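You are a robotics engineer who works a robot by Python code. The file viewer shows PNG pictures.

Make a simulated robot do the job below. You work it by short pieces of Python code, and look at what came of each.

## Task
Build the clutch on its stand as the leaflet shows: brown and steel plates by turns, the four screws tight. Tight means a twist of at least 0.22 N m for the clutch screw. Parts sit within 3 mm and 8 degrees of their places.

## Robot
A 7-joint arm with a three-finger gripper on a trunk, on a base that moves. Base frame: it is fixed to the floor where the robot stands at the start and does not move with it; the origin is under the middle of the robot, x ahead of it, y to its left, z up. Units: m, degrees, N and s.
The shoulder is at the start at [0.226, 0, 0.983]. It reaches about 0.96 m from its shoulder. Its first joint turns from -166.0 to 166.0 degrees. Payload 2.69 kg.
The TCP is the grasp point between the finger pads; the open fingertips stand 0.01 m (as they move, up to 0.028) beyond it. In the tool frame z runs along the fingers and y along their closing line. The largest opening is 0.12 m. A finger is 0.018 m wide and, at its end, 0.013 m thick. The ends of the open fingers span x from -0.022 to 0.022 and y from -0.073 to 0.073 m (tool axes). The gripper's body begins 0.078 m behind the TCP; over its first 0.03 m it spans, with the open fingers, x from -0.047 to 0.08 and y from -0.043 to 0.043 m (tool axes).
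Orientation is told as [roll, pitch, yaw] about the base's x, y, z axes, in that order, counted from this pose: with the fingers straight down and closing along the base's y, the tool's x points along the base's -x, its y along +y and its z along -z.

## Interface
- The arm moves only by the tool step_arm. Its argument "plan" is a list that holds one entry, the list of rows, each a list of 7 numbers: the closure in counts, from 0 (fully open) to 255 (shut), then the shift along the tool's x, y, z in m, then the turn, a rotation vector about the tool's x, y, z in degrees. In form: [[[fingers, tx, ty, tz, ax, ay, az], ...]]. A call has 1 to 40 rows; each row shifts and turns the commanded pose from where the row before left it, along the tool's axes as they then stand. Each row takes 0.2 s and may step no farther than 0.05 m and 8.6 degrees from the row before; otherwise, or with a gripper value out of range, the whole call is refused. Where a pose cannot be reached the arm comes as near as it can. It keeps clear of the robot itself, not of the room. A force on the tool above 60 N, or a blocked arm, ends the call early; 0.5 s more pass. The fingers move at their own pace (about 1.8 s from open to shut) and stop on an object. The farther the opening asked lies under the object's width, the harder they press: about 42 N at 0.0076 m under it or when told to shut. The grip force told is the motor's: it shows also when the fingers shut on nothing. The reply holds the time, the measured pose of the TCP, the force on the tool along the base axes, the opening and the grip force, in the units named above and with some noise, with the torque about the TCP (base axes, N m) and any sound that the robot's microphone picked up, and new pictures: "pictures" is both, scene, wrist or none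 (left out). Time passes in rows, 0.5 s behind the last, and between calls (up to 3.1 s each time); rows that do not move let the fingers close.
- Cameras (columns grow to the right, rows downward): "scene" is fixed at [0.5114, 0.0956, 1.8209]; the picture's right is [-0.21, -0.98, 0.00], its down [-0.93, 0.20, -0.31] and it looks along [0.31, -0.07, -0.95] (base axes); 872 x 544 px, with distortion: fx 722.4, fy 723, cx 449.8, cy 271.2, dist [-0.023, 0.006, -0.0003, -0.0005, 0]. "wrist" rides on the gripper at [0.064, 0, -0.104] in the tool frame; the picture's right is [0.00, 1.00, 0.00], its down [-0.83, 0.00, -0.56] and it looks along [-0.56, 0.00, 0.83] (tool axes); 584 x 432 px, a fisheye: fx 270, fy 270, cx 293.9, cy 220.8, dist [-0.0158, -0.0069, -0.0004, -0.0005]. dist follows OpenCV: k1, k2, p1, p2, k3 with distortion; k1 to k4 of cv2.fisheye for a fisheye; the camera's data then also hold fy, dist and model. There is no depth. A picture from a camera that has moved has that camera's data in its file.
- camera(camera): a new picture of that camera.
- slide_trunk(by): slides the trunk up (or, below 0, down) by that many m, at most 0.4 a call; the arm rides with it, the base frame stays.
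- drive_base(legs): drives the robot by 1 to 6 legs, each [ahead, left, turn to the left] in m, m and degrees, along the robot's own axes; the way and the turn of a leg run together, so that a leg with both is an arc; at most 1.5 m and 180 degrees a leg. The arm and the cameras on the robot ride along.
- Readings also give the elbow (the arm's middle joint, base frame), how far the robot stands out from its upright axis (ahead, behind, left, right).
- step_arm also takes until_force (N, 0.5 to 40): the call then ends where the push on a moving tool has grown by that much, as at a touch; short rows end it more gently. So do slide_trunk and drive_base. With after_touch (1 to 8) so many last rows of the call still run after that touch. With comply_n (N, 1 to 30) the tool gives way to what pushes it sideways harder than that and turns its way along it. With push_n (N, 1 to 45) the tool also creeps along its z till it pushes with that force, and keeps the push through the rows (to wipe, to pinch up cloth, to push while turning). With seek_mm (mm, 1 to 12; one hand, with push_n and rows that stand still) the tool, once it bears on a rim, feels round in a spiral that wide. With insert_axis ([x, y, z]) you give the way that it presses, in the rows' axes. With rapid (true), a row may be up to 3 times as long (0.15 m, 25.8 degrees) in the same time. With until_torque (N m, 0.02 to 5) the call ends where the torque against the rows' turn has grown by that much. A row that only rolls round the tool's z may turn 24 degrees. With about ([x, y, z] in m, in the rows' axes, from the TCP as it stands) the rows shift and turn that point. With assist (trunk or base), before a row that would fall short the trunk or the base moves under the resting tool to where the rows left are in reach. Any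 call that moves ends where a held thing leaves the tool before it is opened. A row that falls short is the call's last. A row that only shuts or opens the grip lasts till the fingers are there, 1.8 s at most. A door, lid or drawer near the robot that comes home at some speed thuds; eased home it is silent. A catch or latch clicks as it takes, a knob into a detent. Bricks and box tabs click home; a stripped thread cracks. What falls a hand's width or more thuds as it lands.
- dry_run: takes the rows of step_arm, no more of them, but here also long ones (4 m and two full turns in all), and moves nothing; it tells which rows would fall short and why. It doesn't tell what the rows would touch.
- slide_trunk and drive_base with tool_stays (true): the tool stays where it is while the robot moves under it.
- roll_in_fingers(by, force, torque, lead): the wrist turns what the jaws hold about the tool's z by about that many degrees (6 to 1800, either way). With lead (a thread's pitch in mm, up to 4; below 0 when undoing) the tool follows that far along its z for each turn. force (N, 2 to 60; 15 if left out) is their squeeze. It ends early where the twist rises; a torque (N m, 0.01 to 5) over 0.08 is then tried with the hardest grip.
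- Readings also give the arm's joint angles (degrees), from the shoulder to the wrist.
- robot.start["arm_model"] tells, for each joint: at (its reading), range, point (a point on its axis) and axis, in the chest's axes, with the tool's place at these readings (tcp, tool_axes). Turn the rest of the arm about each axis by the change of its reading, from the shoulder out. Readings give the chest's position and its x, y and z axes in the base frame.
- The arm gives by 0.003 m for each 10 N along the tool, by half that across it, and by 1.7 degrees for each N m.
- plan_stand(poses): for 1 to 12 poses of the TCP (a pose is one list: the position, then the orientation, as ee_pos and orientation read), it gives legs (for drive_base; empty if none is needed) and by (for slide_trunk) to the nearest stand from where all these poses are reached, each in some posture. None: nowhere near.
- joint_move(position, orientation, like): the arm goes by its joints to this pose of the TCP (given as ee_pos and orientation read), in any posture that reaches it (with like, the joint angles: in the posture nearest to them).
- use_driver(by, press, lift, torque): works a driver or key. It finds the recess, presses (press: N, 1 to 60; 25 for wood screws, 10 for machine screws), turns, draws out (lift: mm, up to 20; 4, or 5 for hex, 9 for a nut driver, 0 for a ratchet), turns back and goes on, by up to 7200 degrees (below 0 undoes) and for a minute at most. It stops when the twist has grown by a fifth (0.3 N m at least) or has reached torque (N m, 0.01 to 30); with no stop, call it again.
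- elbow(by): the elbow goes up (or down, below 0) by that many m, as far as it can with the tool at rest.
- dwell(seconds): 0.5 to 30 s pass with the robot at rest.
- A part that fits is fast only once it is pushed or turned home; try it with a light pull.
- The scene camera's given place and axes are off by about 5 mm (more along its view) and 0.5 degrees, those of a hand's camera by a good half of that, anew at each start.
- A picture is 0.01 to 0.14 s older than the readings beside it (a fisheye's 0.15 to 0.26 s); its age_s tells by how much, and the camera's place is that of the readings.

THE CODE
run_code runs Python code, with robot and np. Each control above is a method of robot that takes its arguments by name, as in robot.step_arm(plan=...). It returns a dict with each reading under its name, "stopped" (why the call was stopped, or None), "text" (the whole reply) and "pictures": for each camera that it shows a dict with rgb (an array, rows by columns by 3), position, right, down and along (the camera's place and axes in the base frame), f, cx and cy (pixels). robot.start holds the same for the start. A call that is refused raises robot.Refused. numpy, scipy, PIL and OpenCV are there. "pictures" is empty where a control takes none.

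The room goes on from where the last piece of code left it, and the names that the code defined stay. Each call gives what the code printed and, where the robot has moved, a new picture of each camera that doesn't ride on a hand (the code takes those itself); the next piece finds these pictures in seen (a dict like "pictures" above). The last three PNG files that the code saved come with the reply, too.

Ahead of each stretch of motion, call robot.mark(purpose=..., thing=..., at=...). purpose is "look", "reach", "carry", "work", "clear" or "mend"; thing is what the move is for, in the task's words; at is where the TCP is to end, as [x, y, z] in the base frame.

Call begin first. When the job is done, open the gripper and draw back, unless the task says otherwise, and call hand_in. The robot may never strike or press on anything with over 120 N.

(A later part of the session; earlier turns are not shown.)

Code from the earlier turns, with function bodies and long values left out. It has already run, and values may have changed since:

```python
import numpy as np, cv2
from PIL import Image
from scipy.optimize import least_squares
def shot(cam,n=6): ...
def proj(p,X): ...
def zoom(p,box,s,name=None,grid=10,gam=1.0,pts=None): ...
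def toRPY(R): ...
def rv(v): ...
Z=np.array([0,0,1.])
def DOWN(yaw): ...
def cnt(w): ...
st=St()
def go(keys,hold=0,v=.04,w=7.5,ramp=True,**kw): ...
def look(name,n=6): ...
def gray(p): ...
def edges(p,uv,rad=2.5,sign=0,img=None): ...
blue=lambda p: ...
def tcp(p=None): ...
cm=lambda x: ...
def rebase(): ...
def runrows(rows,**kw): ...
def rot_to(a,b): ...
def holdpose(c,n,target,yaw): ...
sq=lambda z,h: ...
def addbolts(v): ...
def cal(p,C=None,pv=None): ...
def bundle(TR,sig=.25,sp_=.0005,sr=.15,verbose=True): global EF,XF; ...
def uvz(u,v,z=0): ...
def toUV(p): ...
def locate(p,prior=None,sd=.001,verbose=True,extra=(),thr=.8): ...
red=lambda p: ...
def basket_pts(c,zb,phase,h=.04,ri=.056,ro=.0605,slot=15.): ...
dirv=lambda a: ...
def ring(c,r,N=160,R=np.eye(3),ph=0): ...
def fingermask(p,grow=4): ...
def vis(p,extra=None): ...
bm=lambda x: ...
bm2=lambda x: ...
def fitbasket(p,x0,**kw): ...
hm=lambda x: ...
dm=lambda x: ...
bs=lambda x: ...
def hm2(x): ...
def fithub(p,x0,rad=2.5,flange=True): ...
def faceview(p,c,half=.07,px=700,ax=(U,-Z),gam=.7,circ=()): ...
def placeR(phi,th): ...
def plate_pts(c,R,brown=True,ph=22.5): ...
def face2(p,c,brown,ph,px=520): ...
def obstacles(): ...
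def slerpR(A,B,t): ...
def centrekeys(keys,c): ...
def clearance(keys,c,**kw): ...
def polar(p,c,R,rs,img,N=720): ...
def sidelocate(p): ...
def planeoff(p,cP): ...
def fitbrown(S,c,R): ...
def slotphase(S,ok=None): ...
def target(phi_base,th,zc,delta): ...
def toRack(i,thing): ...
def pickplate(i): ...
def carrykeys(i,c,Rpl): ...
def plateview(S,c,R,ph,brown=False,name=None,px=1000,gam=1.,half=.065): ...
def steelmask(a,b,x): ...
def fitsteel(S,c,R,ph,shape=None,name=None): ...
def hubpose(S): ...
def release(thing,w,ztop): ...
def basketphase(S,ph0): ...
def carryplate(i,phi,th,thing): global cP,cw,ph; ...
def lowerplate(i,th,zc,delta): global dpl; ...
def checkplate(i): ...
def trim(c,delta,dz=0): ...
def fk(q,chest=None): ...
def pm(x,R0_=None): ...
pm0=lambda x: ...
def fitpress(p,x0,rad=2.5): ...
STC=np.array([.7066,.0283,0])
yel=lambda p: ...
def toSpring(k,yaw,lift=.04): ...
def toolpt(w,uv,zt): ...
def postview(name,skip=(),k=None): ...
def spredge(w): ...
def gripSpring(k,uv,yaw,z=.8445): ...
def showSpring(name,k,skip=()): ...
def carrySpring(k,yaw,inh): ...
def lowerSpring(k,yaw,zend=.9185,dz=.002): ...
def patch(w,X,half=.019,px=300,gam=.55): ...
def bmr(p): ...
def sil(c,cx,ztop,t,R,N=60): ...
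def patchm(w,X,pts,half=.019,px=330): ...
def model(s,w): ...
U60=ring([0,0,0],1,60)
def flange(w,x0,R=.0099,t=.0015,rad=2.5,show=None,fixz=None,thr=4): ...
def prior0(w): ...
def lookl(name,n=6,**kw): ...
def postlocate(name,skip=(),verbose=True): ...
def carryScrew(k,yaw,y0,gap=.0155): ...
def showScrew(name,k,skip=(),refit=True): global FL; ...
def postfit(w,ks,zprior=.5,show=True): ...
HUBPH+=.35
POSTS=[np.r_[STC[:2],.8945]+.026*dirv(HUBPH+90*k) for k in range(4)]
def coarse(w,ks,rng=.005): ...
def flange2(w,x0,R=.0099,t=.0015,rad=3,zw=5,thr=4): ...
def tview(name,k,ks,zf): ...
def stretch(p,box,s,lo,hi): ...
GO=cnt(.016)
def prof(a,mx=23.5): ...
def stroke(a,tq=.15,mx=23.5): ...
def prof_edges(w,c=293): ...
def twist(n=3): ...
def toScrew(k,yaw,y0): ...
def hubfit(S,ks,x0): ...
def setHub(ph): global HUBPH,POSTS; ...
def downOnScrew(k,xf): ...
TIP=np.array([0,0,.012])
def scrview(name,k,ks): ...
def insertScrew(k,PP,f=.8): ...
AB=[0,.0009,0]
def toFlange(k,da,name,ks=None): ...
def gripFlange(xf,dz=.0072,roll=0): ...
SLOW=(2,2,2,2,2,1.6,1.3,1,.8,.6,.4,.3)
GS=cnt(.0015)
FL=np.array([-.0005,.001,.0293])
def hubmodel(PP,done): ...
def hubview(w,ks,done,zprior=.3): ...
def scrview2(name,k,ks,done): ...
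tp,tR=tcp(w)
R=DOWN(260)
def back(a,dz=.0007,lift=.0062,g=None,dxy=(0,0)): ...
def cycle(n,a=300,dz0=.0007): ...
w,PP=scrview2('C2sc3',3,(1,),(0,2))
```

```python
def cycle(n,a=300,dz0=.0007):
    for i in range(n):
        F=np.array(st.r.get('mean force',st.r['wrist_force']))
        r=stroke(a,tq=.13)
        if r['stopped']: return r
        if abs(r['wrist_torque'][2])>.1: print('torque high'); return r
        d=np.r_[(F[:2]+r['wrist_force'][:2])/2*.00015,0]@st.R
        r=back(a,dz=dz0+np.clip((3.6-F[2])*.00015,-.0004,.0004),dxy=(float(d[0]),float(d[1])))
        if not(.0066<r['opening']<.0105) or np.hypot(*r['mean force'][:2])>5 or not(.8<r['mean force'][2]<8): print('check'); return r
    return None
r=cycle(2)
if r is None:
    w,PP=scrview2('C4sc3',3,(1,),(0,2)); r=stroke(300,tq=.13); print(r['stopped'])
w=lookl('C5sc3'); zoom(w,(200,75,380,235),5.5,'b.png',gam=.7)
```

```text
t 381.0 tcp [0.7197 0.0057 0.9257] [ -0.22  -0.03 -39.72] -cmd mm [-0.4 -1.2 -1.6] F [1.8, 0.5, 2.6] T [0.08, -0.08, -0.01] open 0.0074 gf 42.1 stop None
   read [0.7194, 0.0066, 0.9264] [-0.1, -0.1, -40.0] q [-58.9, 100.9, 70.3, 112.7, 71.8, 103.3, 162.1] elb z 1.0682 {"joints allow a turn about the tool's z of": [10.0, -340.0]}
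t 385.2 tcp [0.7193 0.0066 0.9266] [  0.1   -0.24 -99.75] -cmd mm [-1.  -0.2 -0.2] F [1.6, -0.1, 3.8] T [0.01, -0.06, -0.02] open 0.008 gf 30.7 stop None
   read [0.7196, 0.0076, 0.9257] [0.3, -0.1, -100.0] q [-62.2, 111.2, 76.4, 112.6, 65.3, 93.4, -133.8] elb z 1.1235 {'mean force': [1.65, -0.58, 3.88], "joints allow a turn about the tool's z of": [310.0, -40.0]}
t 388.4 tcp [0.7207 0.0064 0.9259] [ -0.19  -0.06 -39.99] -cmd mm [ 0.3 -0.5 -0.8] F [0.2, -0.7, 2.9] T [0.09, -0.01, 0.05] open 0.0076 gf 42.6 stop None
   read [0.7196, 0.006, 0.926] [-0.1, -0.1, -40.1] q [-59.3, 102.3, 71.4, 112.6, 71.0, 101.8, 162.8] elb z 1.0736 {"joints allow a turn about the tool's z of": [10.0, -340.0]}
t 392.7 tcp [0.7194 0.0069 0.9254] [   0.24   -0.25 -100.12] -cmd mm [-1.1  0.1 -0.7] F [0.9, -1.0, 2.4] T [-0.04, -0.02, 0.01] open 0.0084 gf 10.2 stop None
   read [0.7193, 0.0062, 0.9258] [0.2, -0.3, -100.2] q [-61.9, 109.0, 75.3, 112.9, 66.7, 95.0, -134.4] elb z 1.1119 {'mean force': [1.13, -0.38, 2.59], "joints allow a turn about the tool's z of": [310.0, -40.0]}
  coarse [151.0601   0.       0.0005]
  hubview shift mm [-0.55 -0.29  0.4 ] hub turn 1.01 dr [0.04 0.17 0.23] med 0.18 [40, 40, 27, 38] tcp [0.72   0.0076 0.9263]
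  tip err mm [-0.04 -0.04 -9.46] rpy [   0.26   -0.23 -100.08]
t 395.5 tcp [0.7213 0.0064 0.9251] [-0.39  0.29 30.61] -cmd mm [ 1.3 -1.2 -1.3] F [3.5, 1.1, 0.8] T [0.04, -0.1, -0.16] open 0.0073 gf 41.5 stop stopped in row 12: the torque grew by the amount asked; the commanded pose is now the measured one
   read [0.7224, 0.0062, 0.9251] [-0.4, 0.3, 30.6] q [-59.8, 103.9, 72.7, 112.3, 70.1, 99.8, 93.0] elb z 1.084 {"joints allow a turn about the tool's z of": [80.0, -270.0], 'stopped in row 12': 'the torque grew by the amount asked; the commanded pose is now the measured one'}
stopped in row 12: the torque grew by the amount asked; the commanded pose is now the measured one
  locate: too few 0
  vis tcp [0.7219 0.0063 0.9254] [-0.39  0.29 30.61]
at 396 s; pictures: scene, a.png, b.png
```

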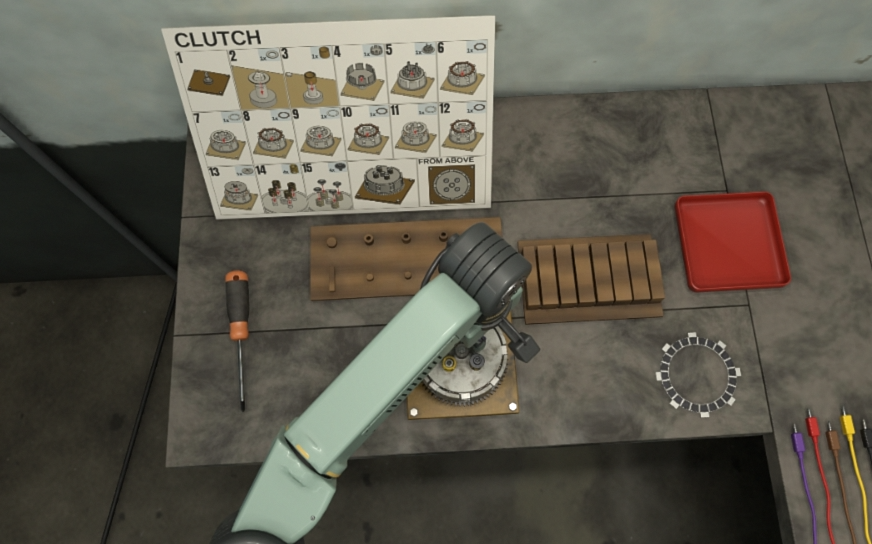

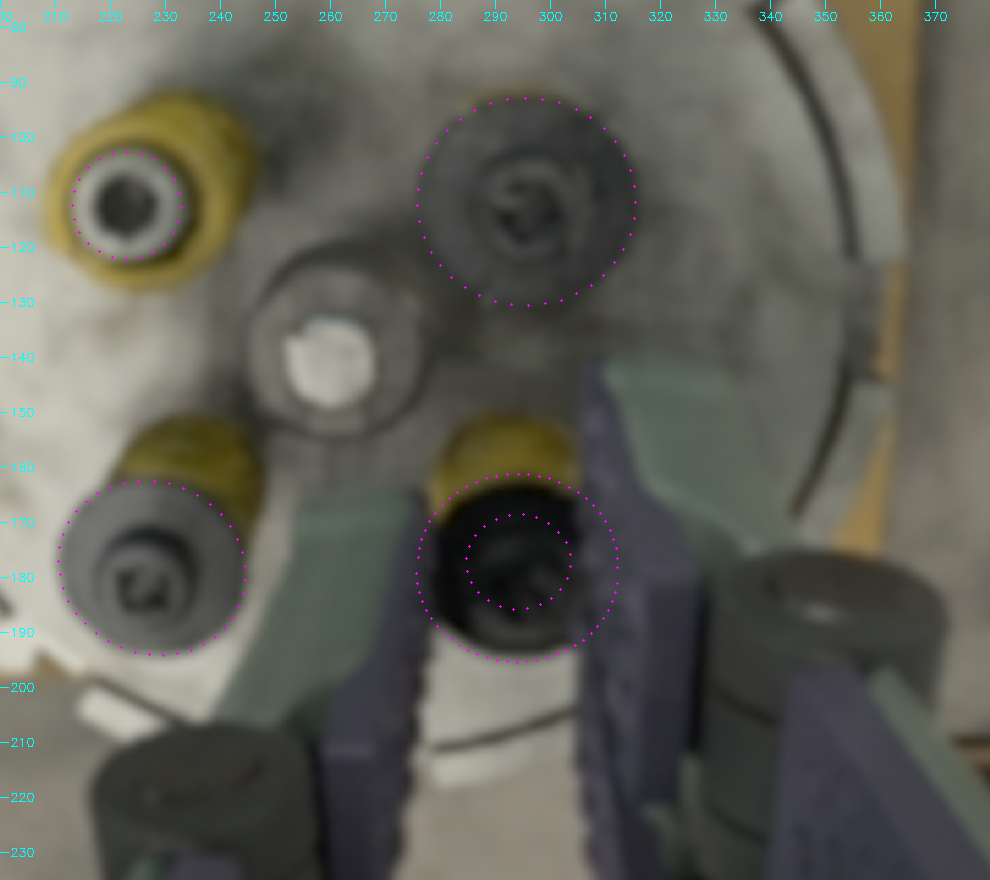

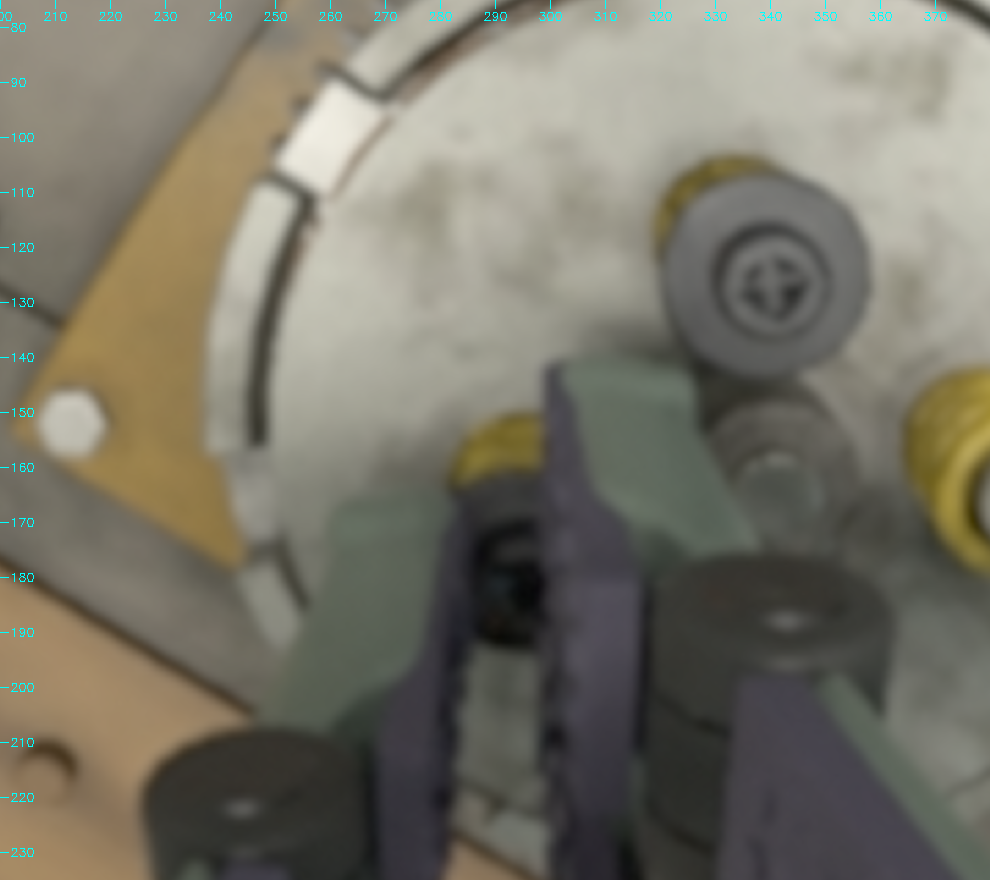

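```python
GF=cnt(.0238)
def toFlange2(k,da,name,done,ks=()):
    p=prof(da); rows=[[GO,0,0,-.0015,0,0,0],[GO,0,0,-.0045,0,0,0]]+[[GO if i<len(p)-3 else GF,0,0,0,0,0,float(x)] for i,x in enumerate(p)]+[[GF,0,0,.002,0,0,0],[GF,0,0,0,0,0,0]]
    r=runrows(rows,about=AB); w=lookl(name); tp,tR=tcp(w)
    x0=(np.r_[POSTS[k][:2],.8965]-tp)@tR; x0[:2]=[-.0003,.0006]
    xf,uv=flange2(w,x0,R=.0096,t=.001,rad=5); zoom(w,(205,85,375,245),6,'a.png',gam=.7,pts=uv); return w,xf
w,xf=toFlange2(3,-192,'Fsc3',(0,2))
PP=hubview(w,(1,),(0,2,3)); tp,tR=tcp(w); print((np.r_[PP[3][:2],.8965]-tp)@tR*1e3)
```

```text
t 398.5 tcp [0.7206 0.008  0.9301] [   0.24   -0.43 -137.18] -cmd mm [-1.2  1.6  0.7] F [1.1, 0.0, 0.5] T [0.0, -0.02, -0.01] open 0.0241 gf 0.0 stop None
   read [0.7209, 0.01, 0.9289] [0.3, -0.5, -137.3] q [-62.5, 112.4, 76.9, 111.9, 63.9, 92.7, -95.4] elb z 1.1301 {"joints allow a turn about the tool's z of": [270.0, -80.0]}
  locate n 12 inl 11 med 0.34 shift mm [ 1.  -0.2 -0.4] [-0.05 -0.03 -0.11] sd [0.32 0.36 0.28]
  vis tcp [0.7216 0.0078 0.9297] [   0.3    -0.45 -137.29]
  flange tool mm [-0.34  0.52 33.2 ] n 58 med 0.23
  hubview shift mm [ 0.07 -0.   -0.17] hub turn 2.27 dr [-0.05  0.01  0.19] med 0.14 [40, 40, 31, 0, 38] tcp [0.7217 0.0078 0.9296]
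[-0.2726  0.3089 33.0579]
at 399 s; pictures: scene, a.png
```

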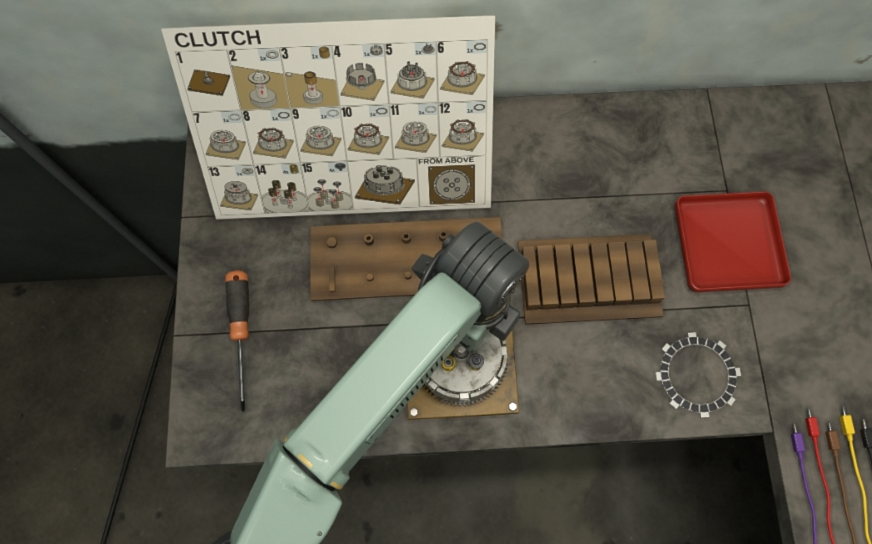

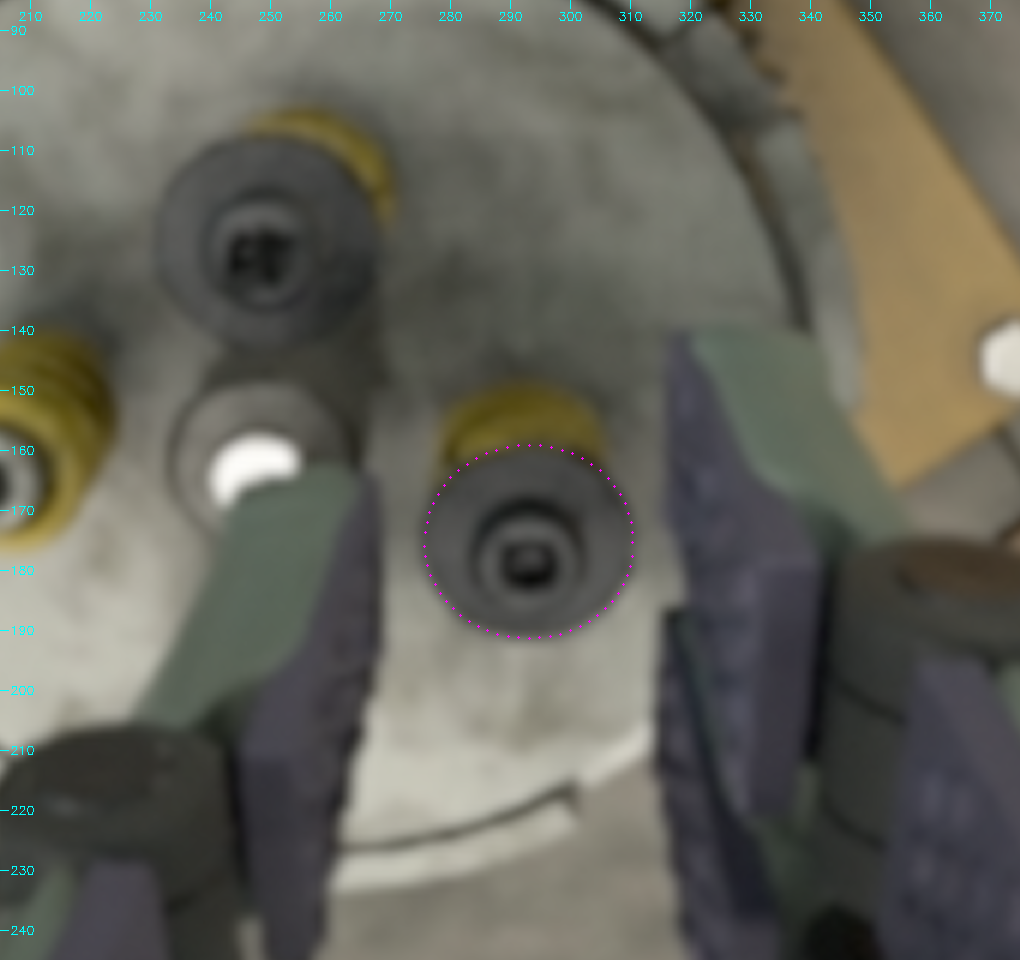

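```python
r=gripFlange(xf,dz=.009)
wA=shot('wrist',12)
if not r['stopped'] and r['opening']>.017:
    r=runrows([[255,0,0,0,0,0,4.]]*12,about=[0,.0005,0],until_torque=.15); print(r['stopped'])
wB=shot('wrist',12)
Image.fromarray(np.hstack([stretch(q,(272,165,312,205),11,0,70) for q in(wA,wB)])).save('a.png'); zoom(wB,(205,85,375,245),6,'b.png',gam=.7)
```

```text
t 399.5 tcp [0.7198 0.0083 0.9203] [   0.2    -0.56 -137.41] -cmd mm [-1.9  0.8 -0.2] F [0.4, -0.1, -0.6] T [-0.02, -0.02, 0.0] open 0.0241 gf 0.1 stop None
   read [0.7211, 0.0096, 0.9188] [0.3, -0.5, -137.6] q [-62.5, 111.8, 77.8, 112.7, 64.7, 91.8, -95.5] elb z 1.1281 {"joints allow a turn about the tool's z of": [270.0, -80.0]}
t 400.9 tcp [0.7198 0.0082 0.9202] [   0.22   -0.56 -137.43] -cmd mm [-1.8  0.7 -0.3] F [0.6, -1.2, -0.8] T [0.02, 0.0, 0.02] open 0.0188 gf 42.1 stop None
   read [0.7211, 0.0096, 0.9187] [0.3, -0.5, -137.6] q [-62.5, 111.8, 77.8, 112.7, 64.7, 91.8, -95.5] elb z 1.1281 {'mean force': [0.32, -0.04, 0.18], "joints allow a turn about the tool's z of": [270.0, -80.0]}
t 401.8 tcp [0.7206 0.009  0.92  ] [   0.34   -0.48 -140.76] -cmd mm [-1.1  1.4 -0.5] F [1.8, 0.8, 0.6] T [0.03, -0.08, -0.12] open 0.0183 gf 41.8 stop stopped in row 3: the torque grew by the amount asked; the commanded pose is now the measured one
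   read [0.7214, 0.0097, 0.9187] [0.4, -0.4, -140.9] q [-62.4, 111.4, 77.6, 112.7, 65.1, 92.1, -92.3] elb z 1.1282 {"joints allow a turn about the tool's z of": [270.0, -80.0], 'stopped in row 3': 'the torque grew by the amount asked; the commanded pose is now the measured one'}
stopped in row 3: the torque grew by the amount asked; the commanded pose is now the measured one
at 402 s; pictures: scene, a.png, b.png
```

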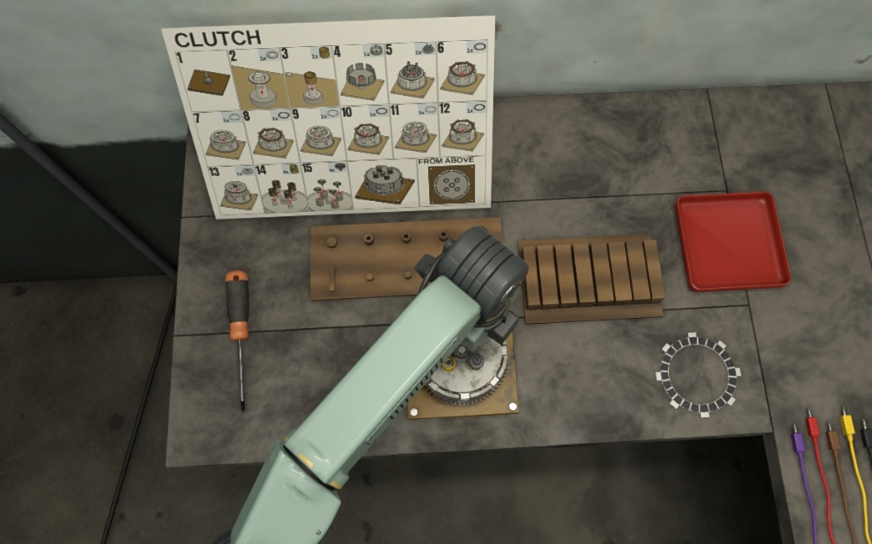

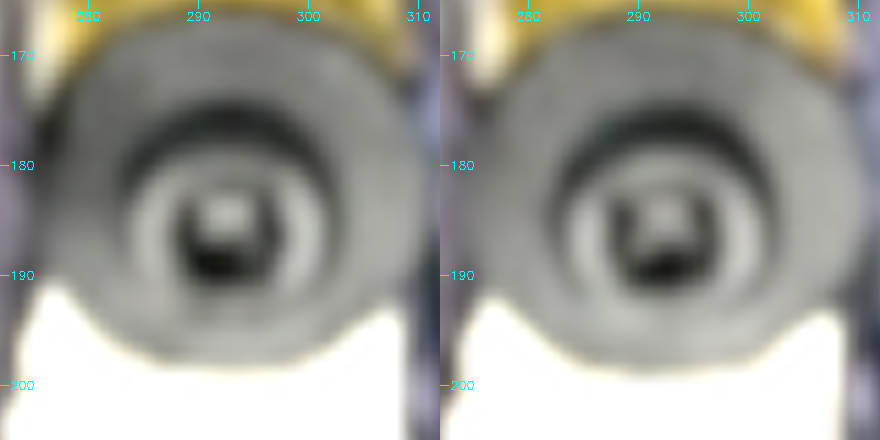

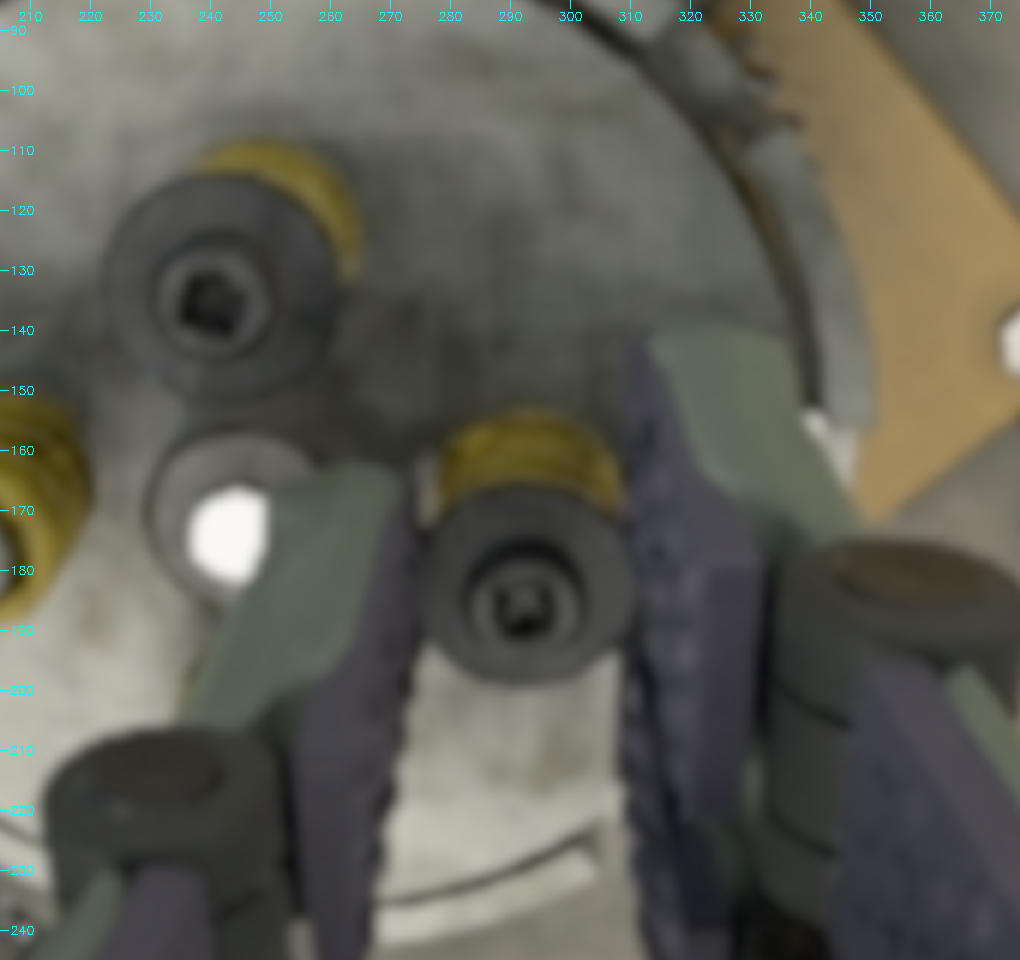

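```python
r=runrows([[255,0,0,0,0,0,a] for a in (2,)+SLOW],about=[0,.0005,0]); t=twist(3)
wC=shot('wrist',12); Image.fromarray(np.hstack([stretch(q,(272,165,312,205),11,0,70) for q in(wA,wB,wC)])).save('a.png'); zoom(wC,(205,85,375,245),6,'b.png',gam=.7)
```

```text
t 404.5 tcp [0.7211 0.0075 0.9199] [   0.37   -0.61 -158.16] -cmd mm [ 0.5 -1.5 -0.2] F [-0.3, -3.2, -0.7] T [-0.15, 0.0, 0.23] open 0.0183 gf 41.4 stop None
   read [0.7201, 0.0084, 0.9193] [0.5, -0.6, -158.3] q [-61.7, 109.0, 76.2, 112.6, 66.4, 94.5, -75.9] elb z 1.1114 {"joints allow a turn about the tool's z of": [250.0, -100.0]}
twist [0.23, 0.24, 0.21, 0.22] 0.225 F [-0.51, -3.02, -0.09] gf 41.5 open 0.0183
at 406 s; pictures: scene, a.png, b.png
```

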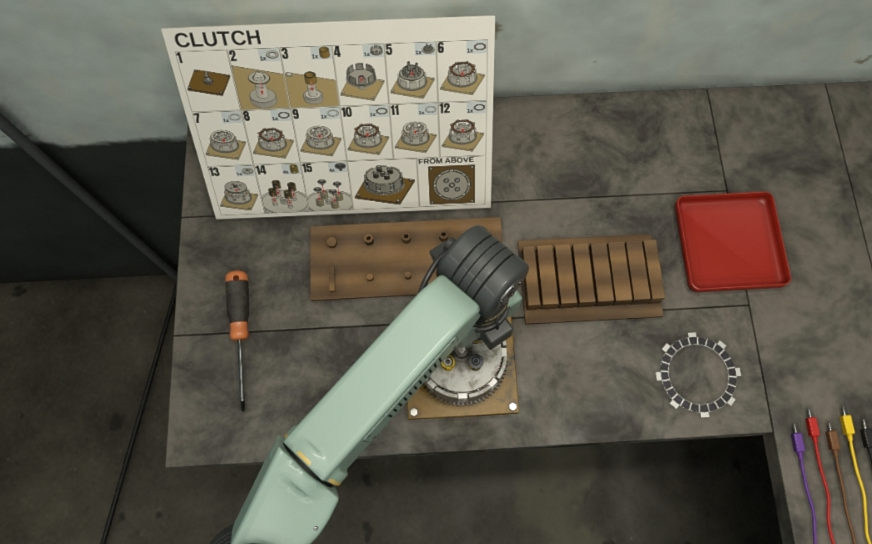

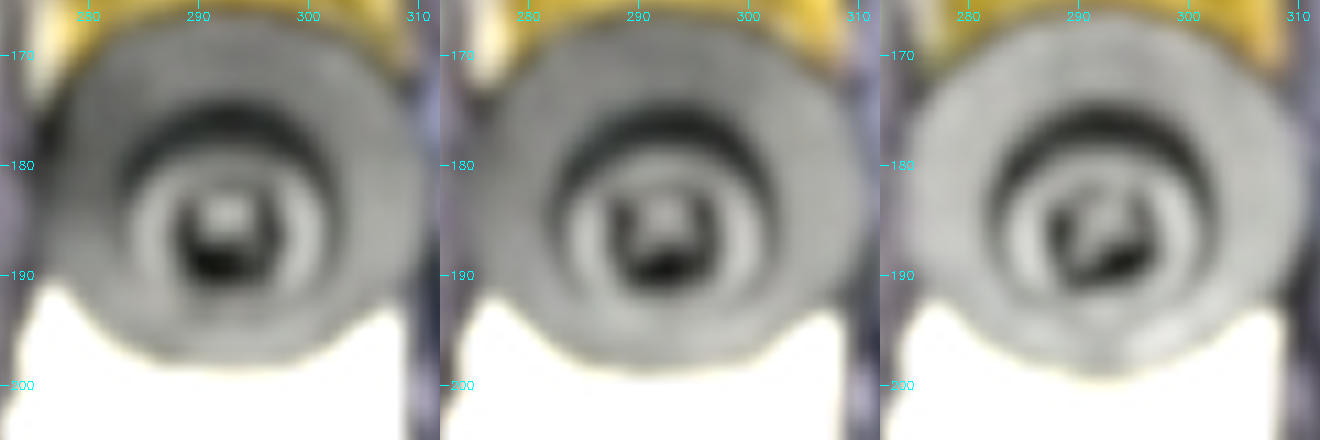

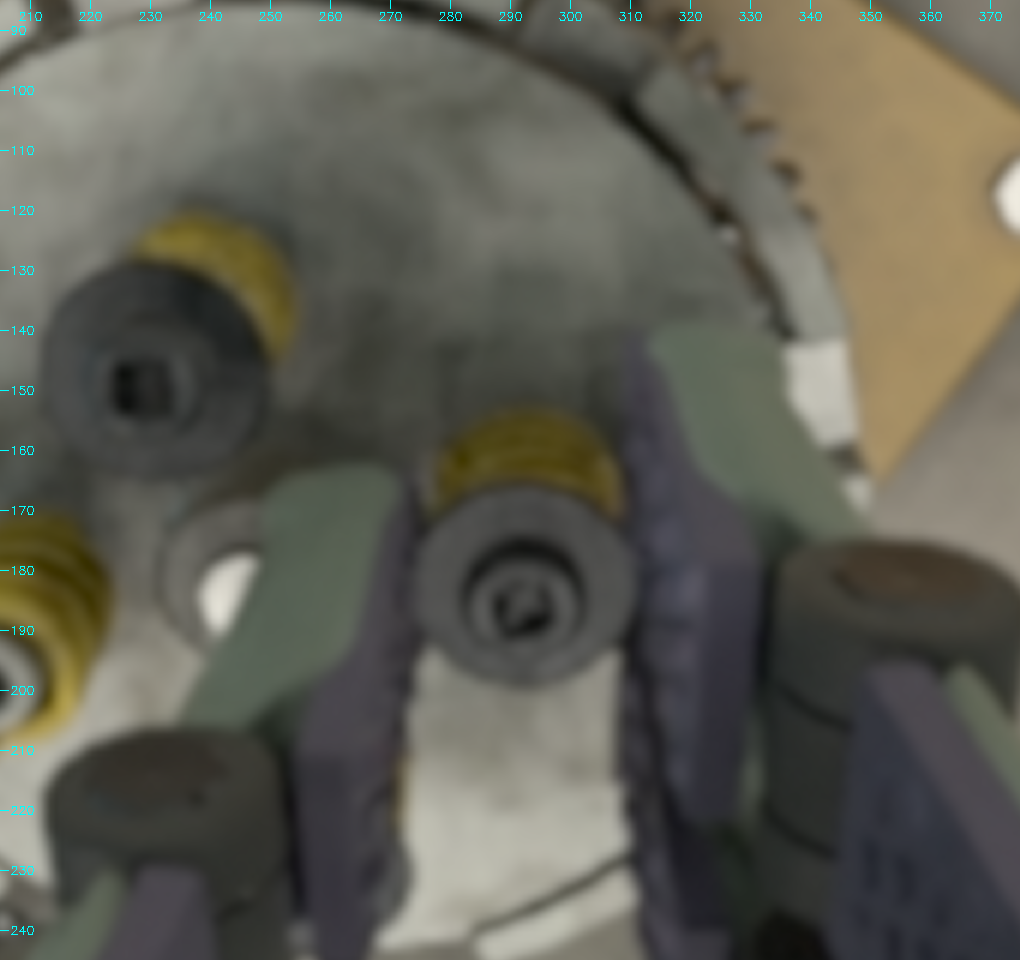

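```python
def creep(n=8,a=.5,relief=.00012):
    F=np.array(st.r['mean force']); d=np.r_[F[:2]*relief,0]@st.R
    r=runrows([[255,d[0]/2*(i<2),d[1]/2*(i<2),0,0,0,a] for i in range(n)],about=[0,.0005,0]); return twist(3)
t=creep()
```

```text
t 407.9 tcp [0.7208 0.0068 0.9198] [   0.46   -0.6  -162.32] -cmd mm [ 0.3 -1.9 -0.3] F [0.6, -1.4, 1.0] T [0.04, 0.01, 0.17] open 0.0183 gf 41.7 stop None
   read [0.7201, 0.0083, 0.9193] [0.4, -0.7, -162.4] q [-61.5, 108.5, 75.9, 112.5, 66.7, 95.1, -72.0] elb z 1.1084 {"joints allow a turn about the tool's z of": [250.0, -100.0]}
twist [0.17, 0.18, 0.21, 0.2] 0.19 F [-0.09, -0.45, -0.04] gf 41.8 open 0.0183
at 409 s; pictures: scene
```

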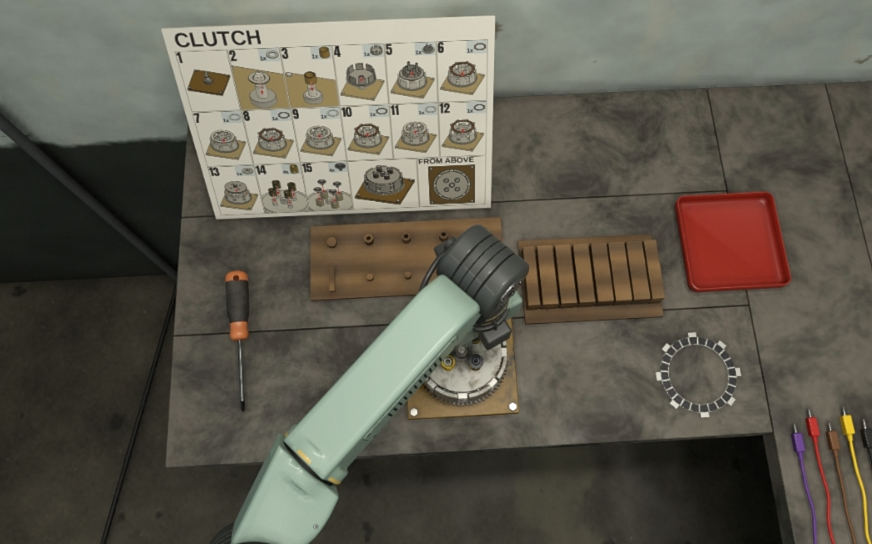

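```python
r=runrows([[255,.0002*(i<3),0,0,0,0,.5] for i in range(8)],about=[0,.0005,0]); t=twist(3)
wD=shot('wrist',12); Image.fromarray(np.hstack([stretch(q,(272,165,312,205),11,0,70) for q in(wC,wD)])).save('a.png'); zoom(wD,(205,85,375,245),6,'b.png',gam=.7)
```

```text
t 411.2 tcp [0.7215 0.0058 0.9196] [   0.48   -0.46 -166.17] -cmd mm [ 0.4 -3.  -0.4] F [-0.3, -0.8, -0.5] T [0.0, -0.03, 0.24] open 0.0183 gf 41.8 stop None
   read [0.7202, 0.0083, 0.9192] [0.4, -0.4, -166.3] q [-61.4, 108.1, 75.6, 112.6, 67.2, 95.5, -68.4] elb z 1.1075 {"joints allow a turn about the tool's z of": [240.0, -110.0]}
twist [0.24, 0.22, 0.21, 0.24] 0.227 F [0.23, -0.09, -0.05] gf 41.5 open 0.0183
at 413 s; pictures: scene, a.png, b.png
```

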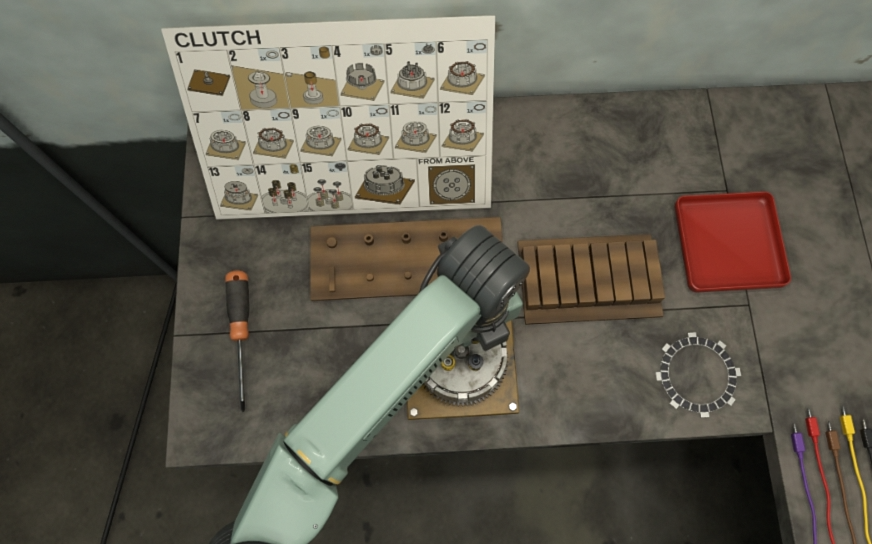

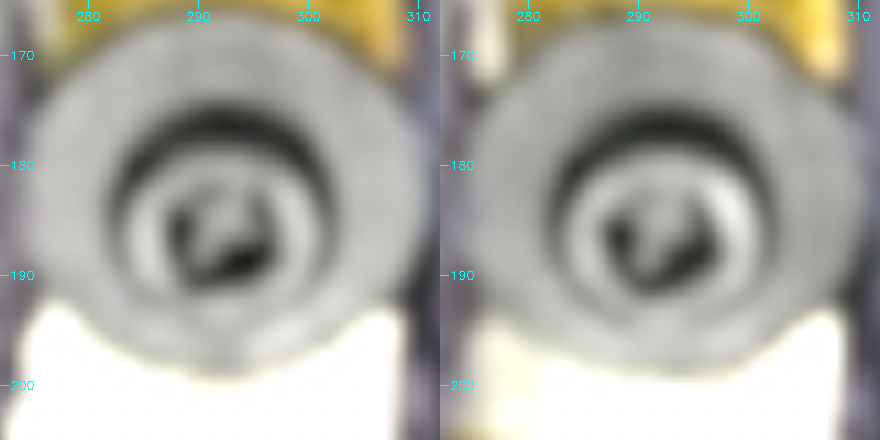

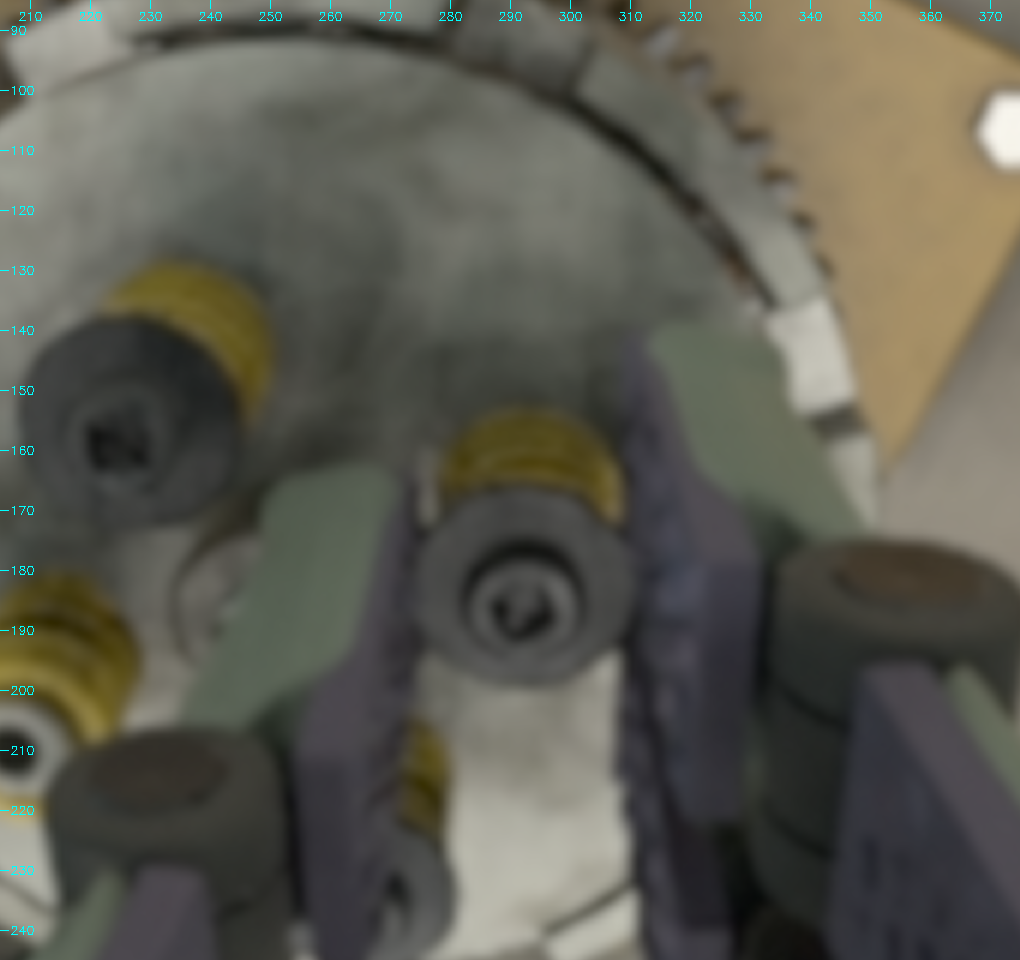

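```python
def load(n,a=.12,sh=(0,0,0),m=1):
    out=[]
    for i in range(n):
        r=robot.step_arm(plan=[[[255,*sh,0,0,a]]]); st.R=st.R@rv([0,0,a]); T=[r['wrist_torque'][2]]
        for j in range(m): r=robot.dwell(seconds=.5); T.append(r['wrist_torque'][2])
        st.r=r; out.append(np.mean(T)); print(r['clock'],T,'F',r['mean force'],'Txy',r['wrist_torque'][:2],'yaw',r['orientation'][2],'q7',r['joint angles'][6],'open',r['opening'])
    return out
o=load(4)
```

```text
413.5 [0.2, 0.22] F [-2.87, 0.55, -0.39] Txy [0.03, 0.04] yaw -166.4 q7 -68.2 open 0.0183
414.3 [0.2, 0.23] F [-2.46, 0.34, 0.01] Txy [0.02, 0.03] yaw -166.4 q7 -68.2 open 0.0183
415.1 [0.21, 0.18] F [-2.48, 0.52, -0.01] Txy [0.03, 0.05] yaw -166.4 q7 -68.2 open 0.0183
416.2 [0.13, 0.12] F [-0.38, -0.05, -0.25] Txy [0.0, -0.01] yaw -167.2 q7 -67.5 open 0.0183
at 416 s; pictures: scene
```

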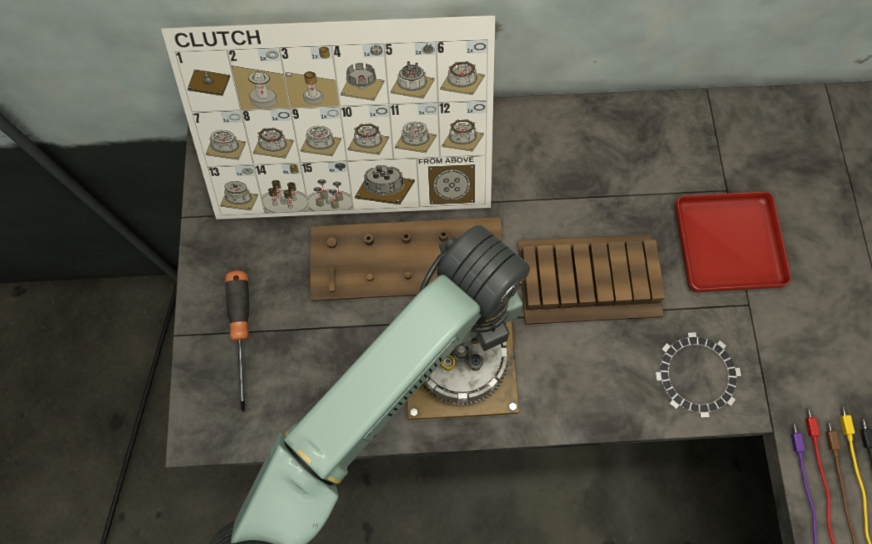

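```python
T=[]
for i in range(2):
    r=robot.step_arm(plan=[[[255,0,0,0,0,0,.001]]*6],until_torque=.025); T.append(r['wrist_torque'][2]); print(r['clock'],r['stopped'],r['wrist_torque'],r['orientation'])
    if r['stopped']: break
st.r=r; b=twist(2)
```

```text
417.4 None [-0.04, 0.01, 0.12] [0.4, -0.6, -167.2]
418.7 None [-0.01, 0.0, 0.12] [0.4, -0.6, -167.2]
twist [0.12, 0.1, 0.14] 0.12 F [-0.6, -0.1, -0.36] gf 42.0 open 0.0183
at 420 s; pictures: scene
```

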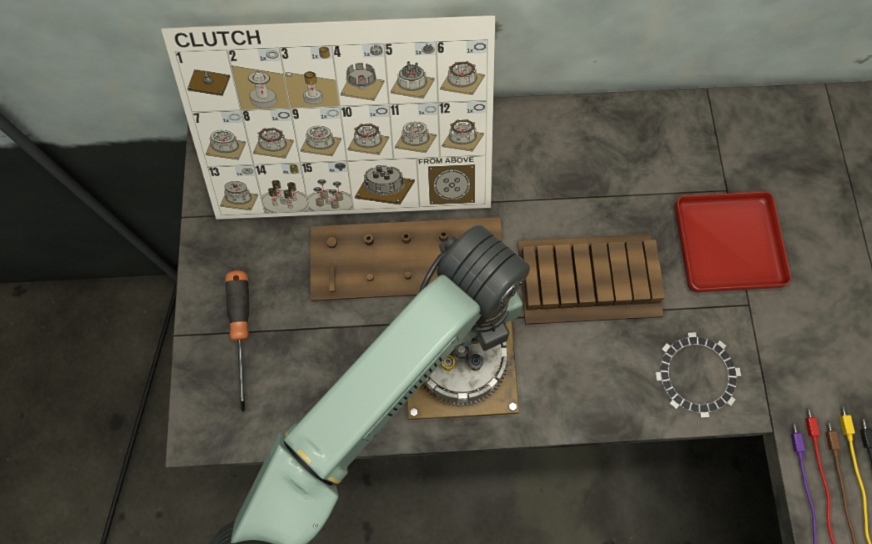

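```python
r=runrows([[255,0,0,0,0,0,.5]]*10,until_torque=.135); print(r['stopped']); t=twist(2)
```

```text
t 422.4 tcp [0.7211 0.0077 0.9188] [   0.33   -0.58 -171.93] -cmd mm [-0.1 -1.1 -1.2] F [-4.2, -0.1, 1.2] T [0.0, 0.08, 0.18] open 0.019 gf 41.8 stop None
   read [0.7203, 0.0085, 0.9192] [0.4, -0.6, -172.0] q [-61.1, 107.3, 75.3, 112.4, 67.5, 96.3, -62.9] elb z 1.103 {"joints allow a turn about the tool's z of": [240.0, -110.0]}
None
twist [0.18, 0.18, 0.17] 0.177 F [-3.45, 0.77, 0.12] gf 42.3 open 0.019
at 423 s; pictures: scene
```

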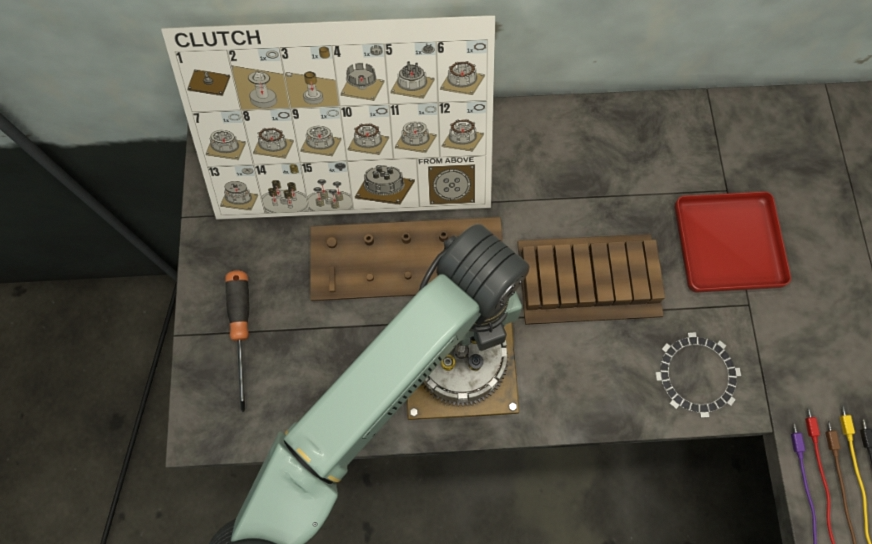

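```python
g=cnt(.0218); F=np.array(st.r['mean force']); d=np.r_[F[:2]*.00012,0]@st.R
r=runrows([[g,0,0,0,0,0,0],[g,d[0],d[1],-.0013,0,0,-8],[g,0,0,0,0,0,-16],[g,0,0,0,0,0,-10],[g,0,0,0,0,0,0]])
w=lookl('F2sc3'); PP=hubview(w,(1,),(0,3)); tp,tR=tcp(w); xf,uv=flange2(w,(np.r_[PP[3][:2],.8965]-tp)@tR,R=.0097,t=.001); zoom(w,(230,110,360,240),7,'a.png',gam=.7,pts=uv)
```

```text
t 424.9 tcp [0.7211 0.0076 0.9214] [   0.2    -0.48 -137.86] -cmd mm [ 0.4 -1.3  0.1] F [-0.2, -0.2, -0.4] T [-0.03, -0.02, -0.03] open 0.0215 gf 0.0 stop None
   read [0.7194, 0.0081, 0.9202] [0.2, -0.5, -137.9] q [-62.4, 111.7, 77.6, 112.7, 64.8, 92.0, -95.1] elb z 1.1273 {"joints allow a turn about the tool's z of": [270.0, -80.0]}
  locate n 11 inl 8 med 0.36 shift mm [ 1.2 -0.2 -1.2] [-0.02 -0.07 -0.07] sd [0.32 0.36 0.29]
  vis tcp [0.7224 0.0075 0.9202] [   0.26   -0.44 -137.93]
  hubview shift mm [-1.11 -0.74  0.64] hub turn 0.89 dr [-0.08  0.02  0.09] med 0.11 [40, 40, 28, 25] tcp [0.7213 0.0067 0.9208]
  flange tool mm [ 0.15 -0.08 24.32] n 60 med 0.19
at 425 s; pictures: scene, a.png
```

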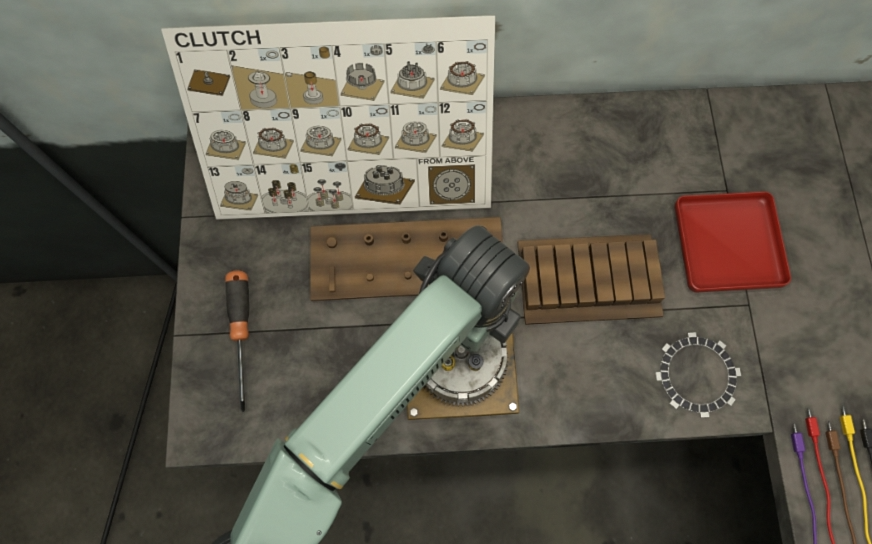

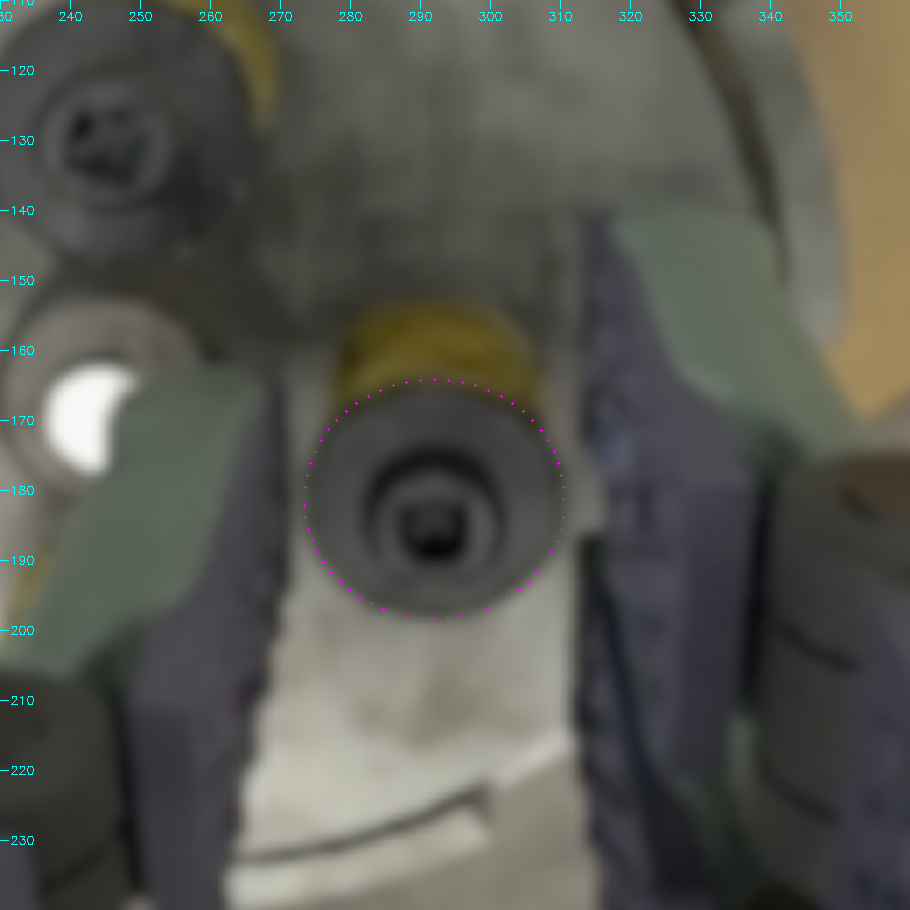

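```python
r=runrows([[st.g,.0003,-.0003,-.0008,0,0,0],[255,0,0,0,0,0,0],[255,0,0,0,0,0,0],[255,0,0,0,0,0,0]])
if r['opening']>.017:
    r=runrows([[255,0,0,0,0,0,a] for a in (1.5,1.5,1.2,1,.8,.6,.5,.5,.5)],about=[0,.0005,0]); t=twist(3)
w=look('G2sc3'); zoom(w,(230,110,360,240),7,'a.png',gam=.7)
```

```text
t 426.1 tcp [0.7199 0.0066 0.9219] [   0.17   -0.49 -138.01] -cmd mm [-1.4 -0.6  0.3] F [-1.1, 1.3, -0.3] T [0.0, 0.01, -0.03] open 0.0192 gf 41.5 stop None
   read [0.7195, 0.0077, 0.9203] [0.1, -0.5, -138.0] q [-62.4, 111.7, 77.6, 112.6, 64.7, 92.1, -95.0] elb z 1.1273 {'mean force': [-0.78, 0.61, -0.11], "joints allow a turn about the tool's z of": [270.0, -80.0]}
t 428.1 tcp [0.7204 0.0089 0.921 ] [   0.48   -0.63 -145.65] -cmd mm [-0.9  1.8 -0.6] F [-1.3, 0.6, 1.0] T [-0.05, -0.04, 0.12] open 0.0183 gf 41.4 stop None
   read [0.7195, 0.0077, 0.92] [0.6, -0.8, -145.8] q [-62.2, 110.5, 76.9, 112.6, 65.4, 93.0, -87.8] elb z 1.1203 {"joints allow a turn about the tool's z of": [260.0, -90.0]}
twist [0.12, 0.12, 0.16, 0.1] 0.125 F [-0.23, 0.31, -0.02] gf 42.1 open 0.0183
at 430 s; pictures: scene, a.png
```

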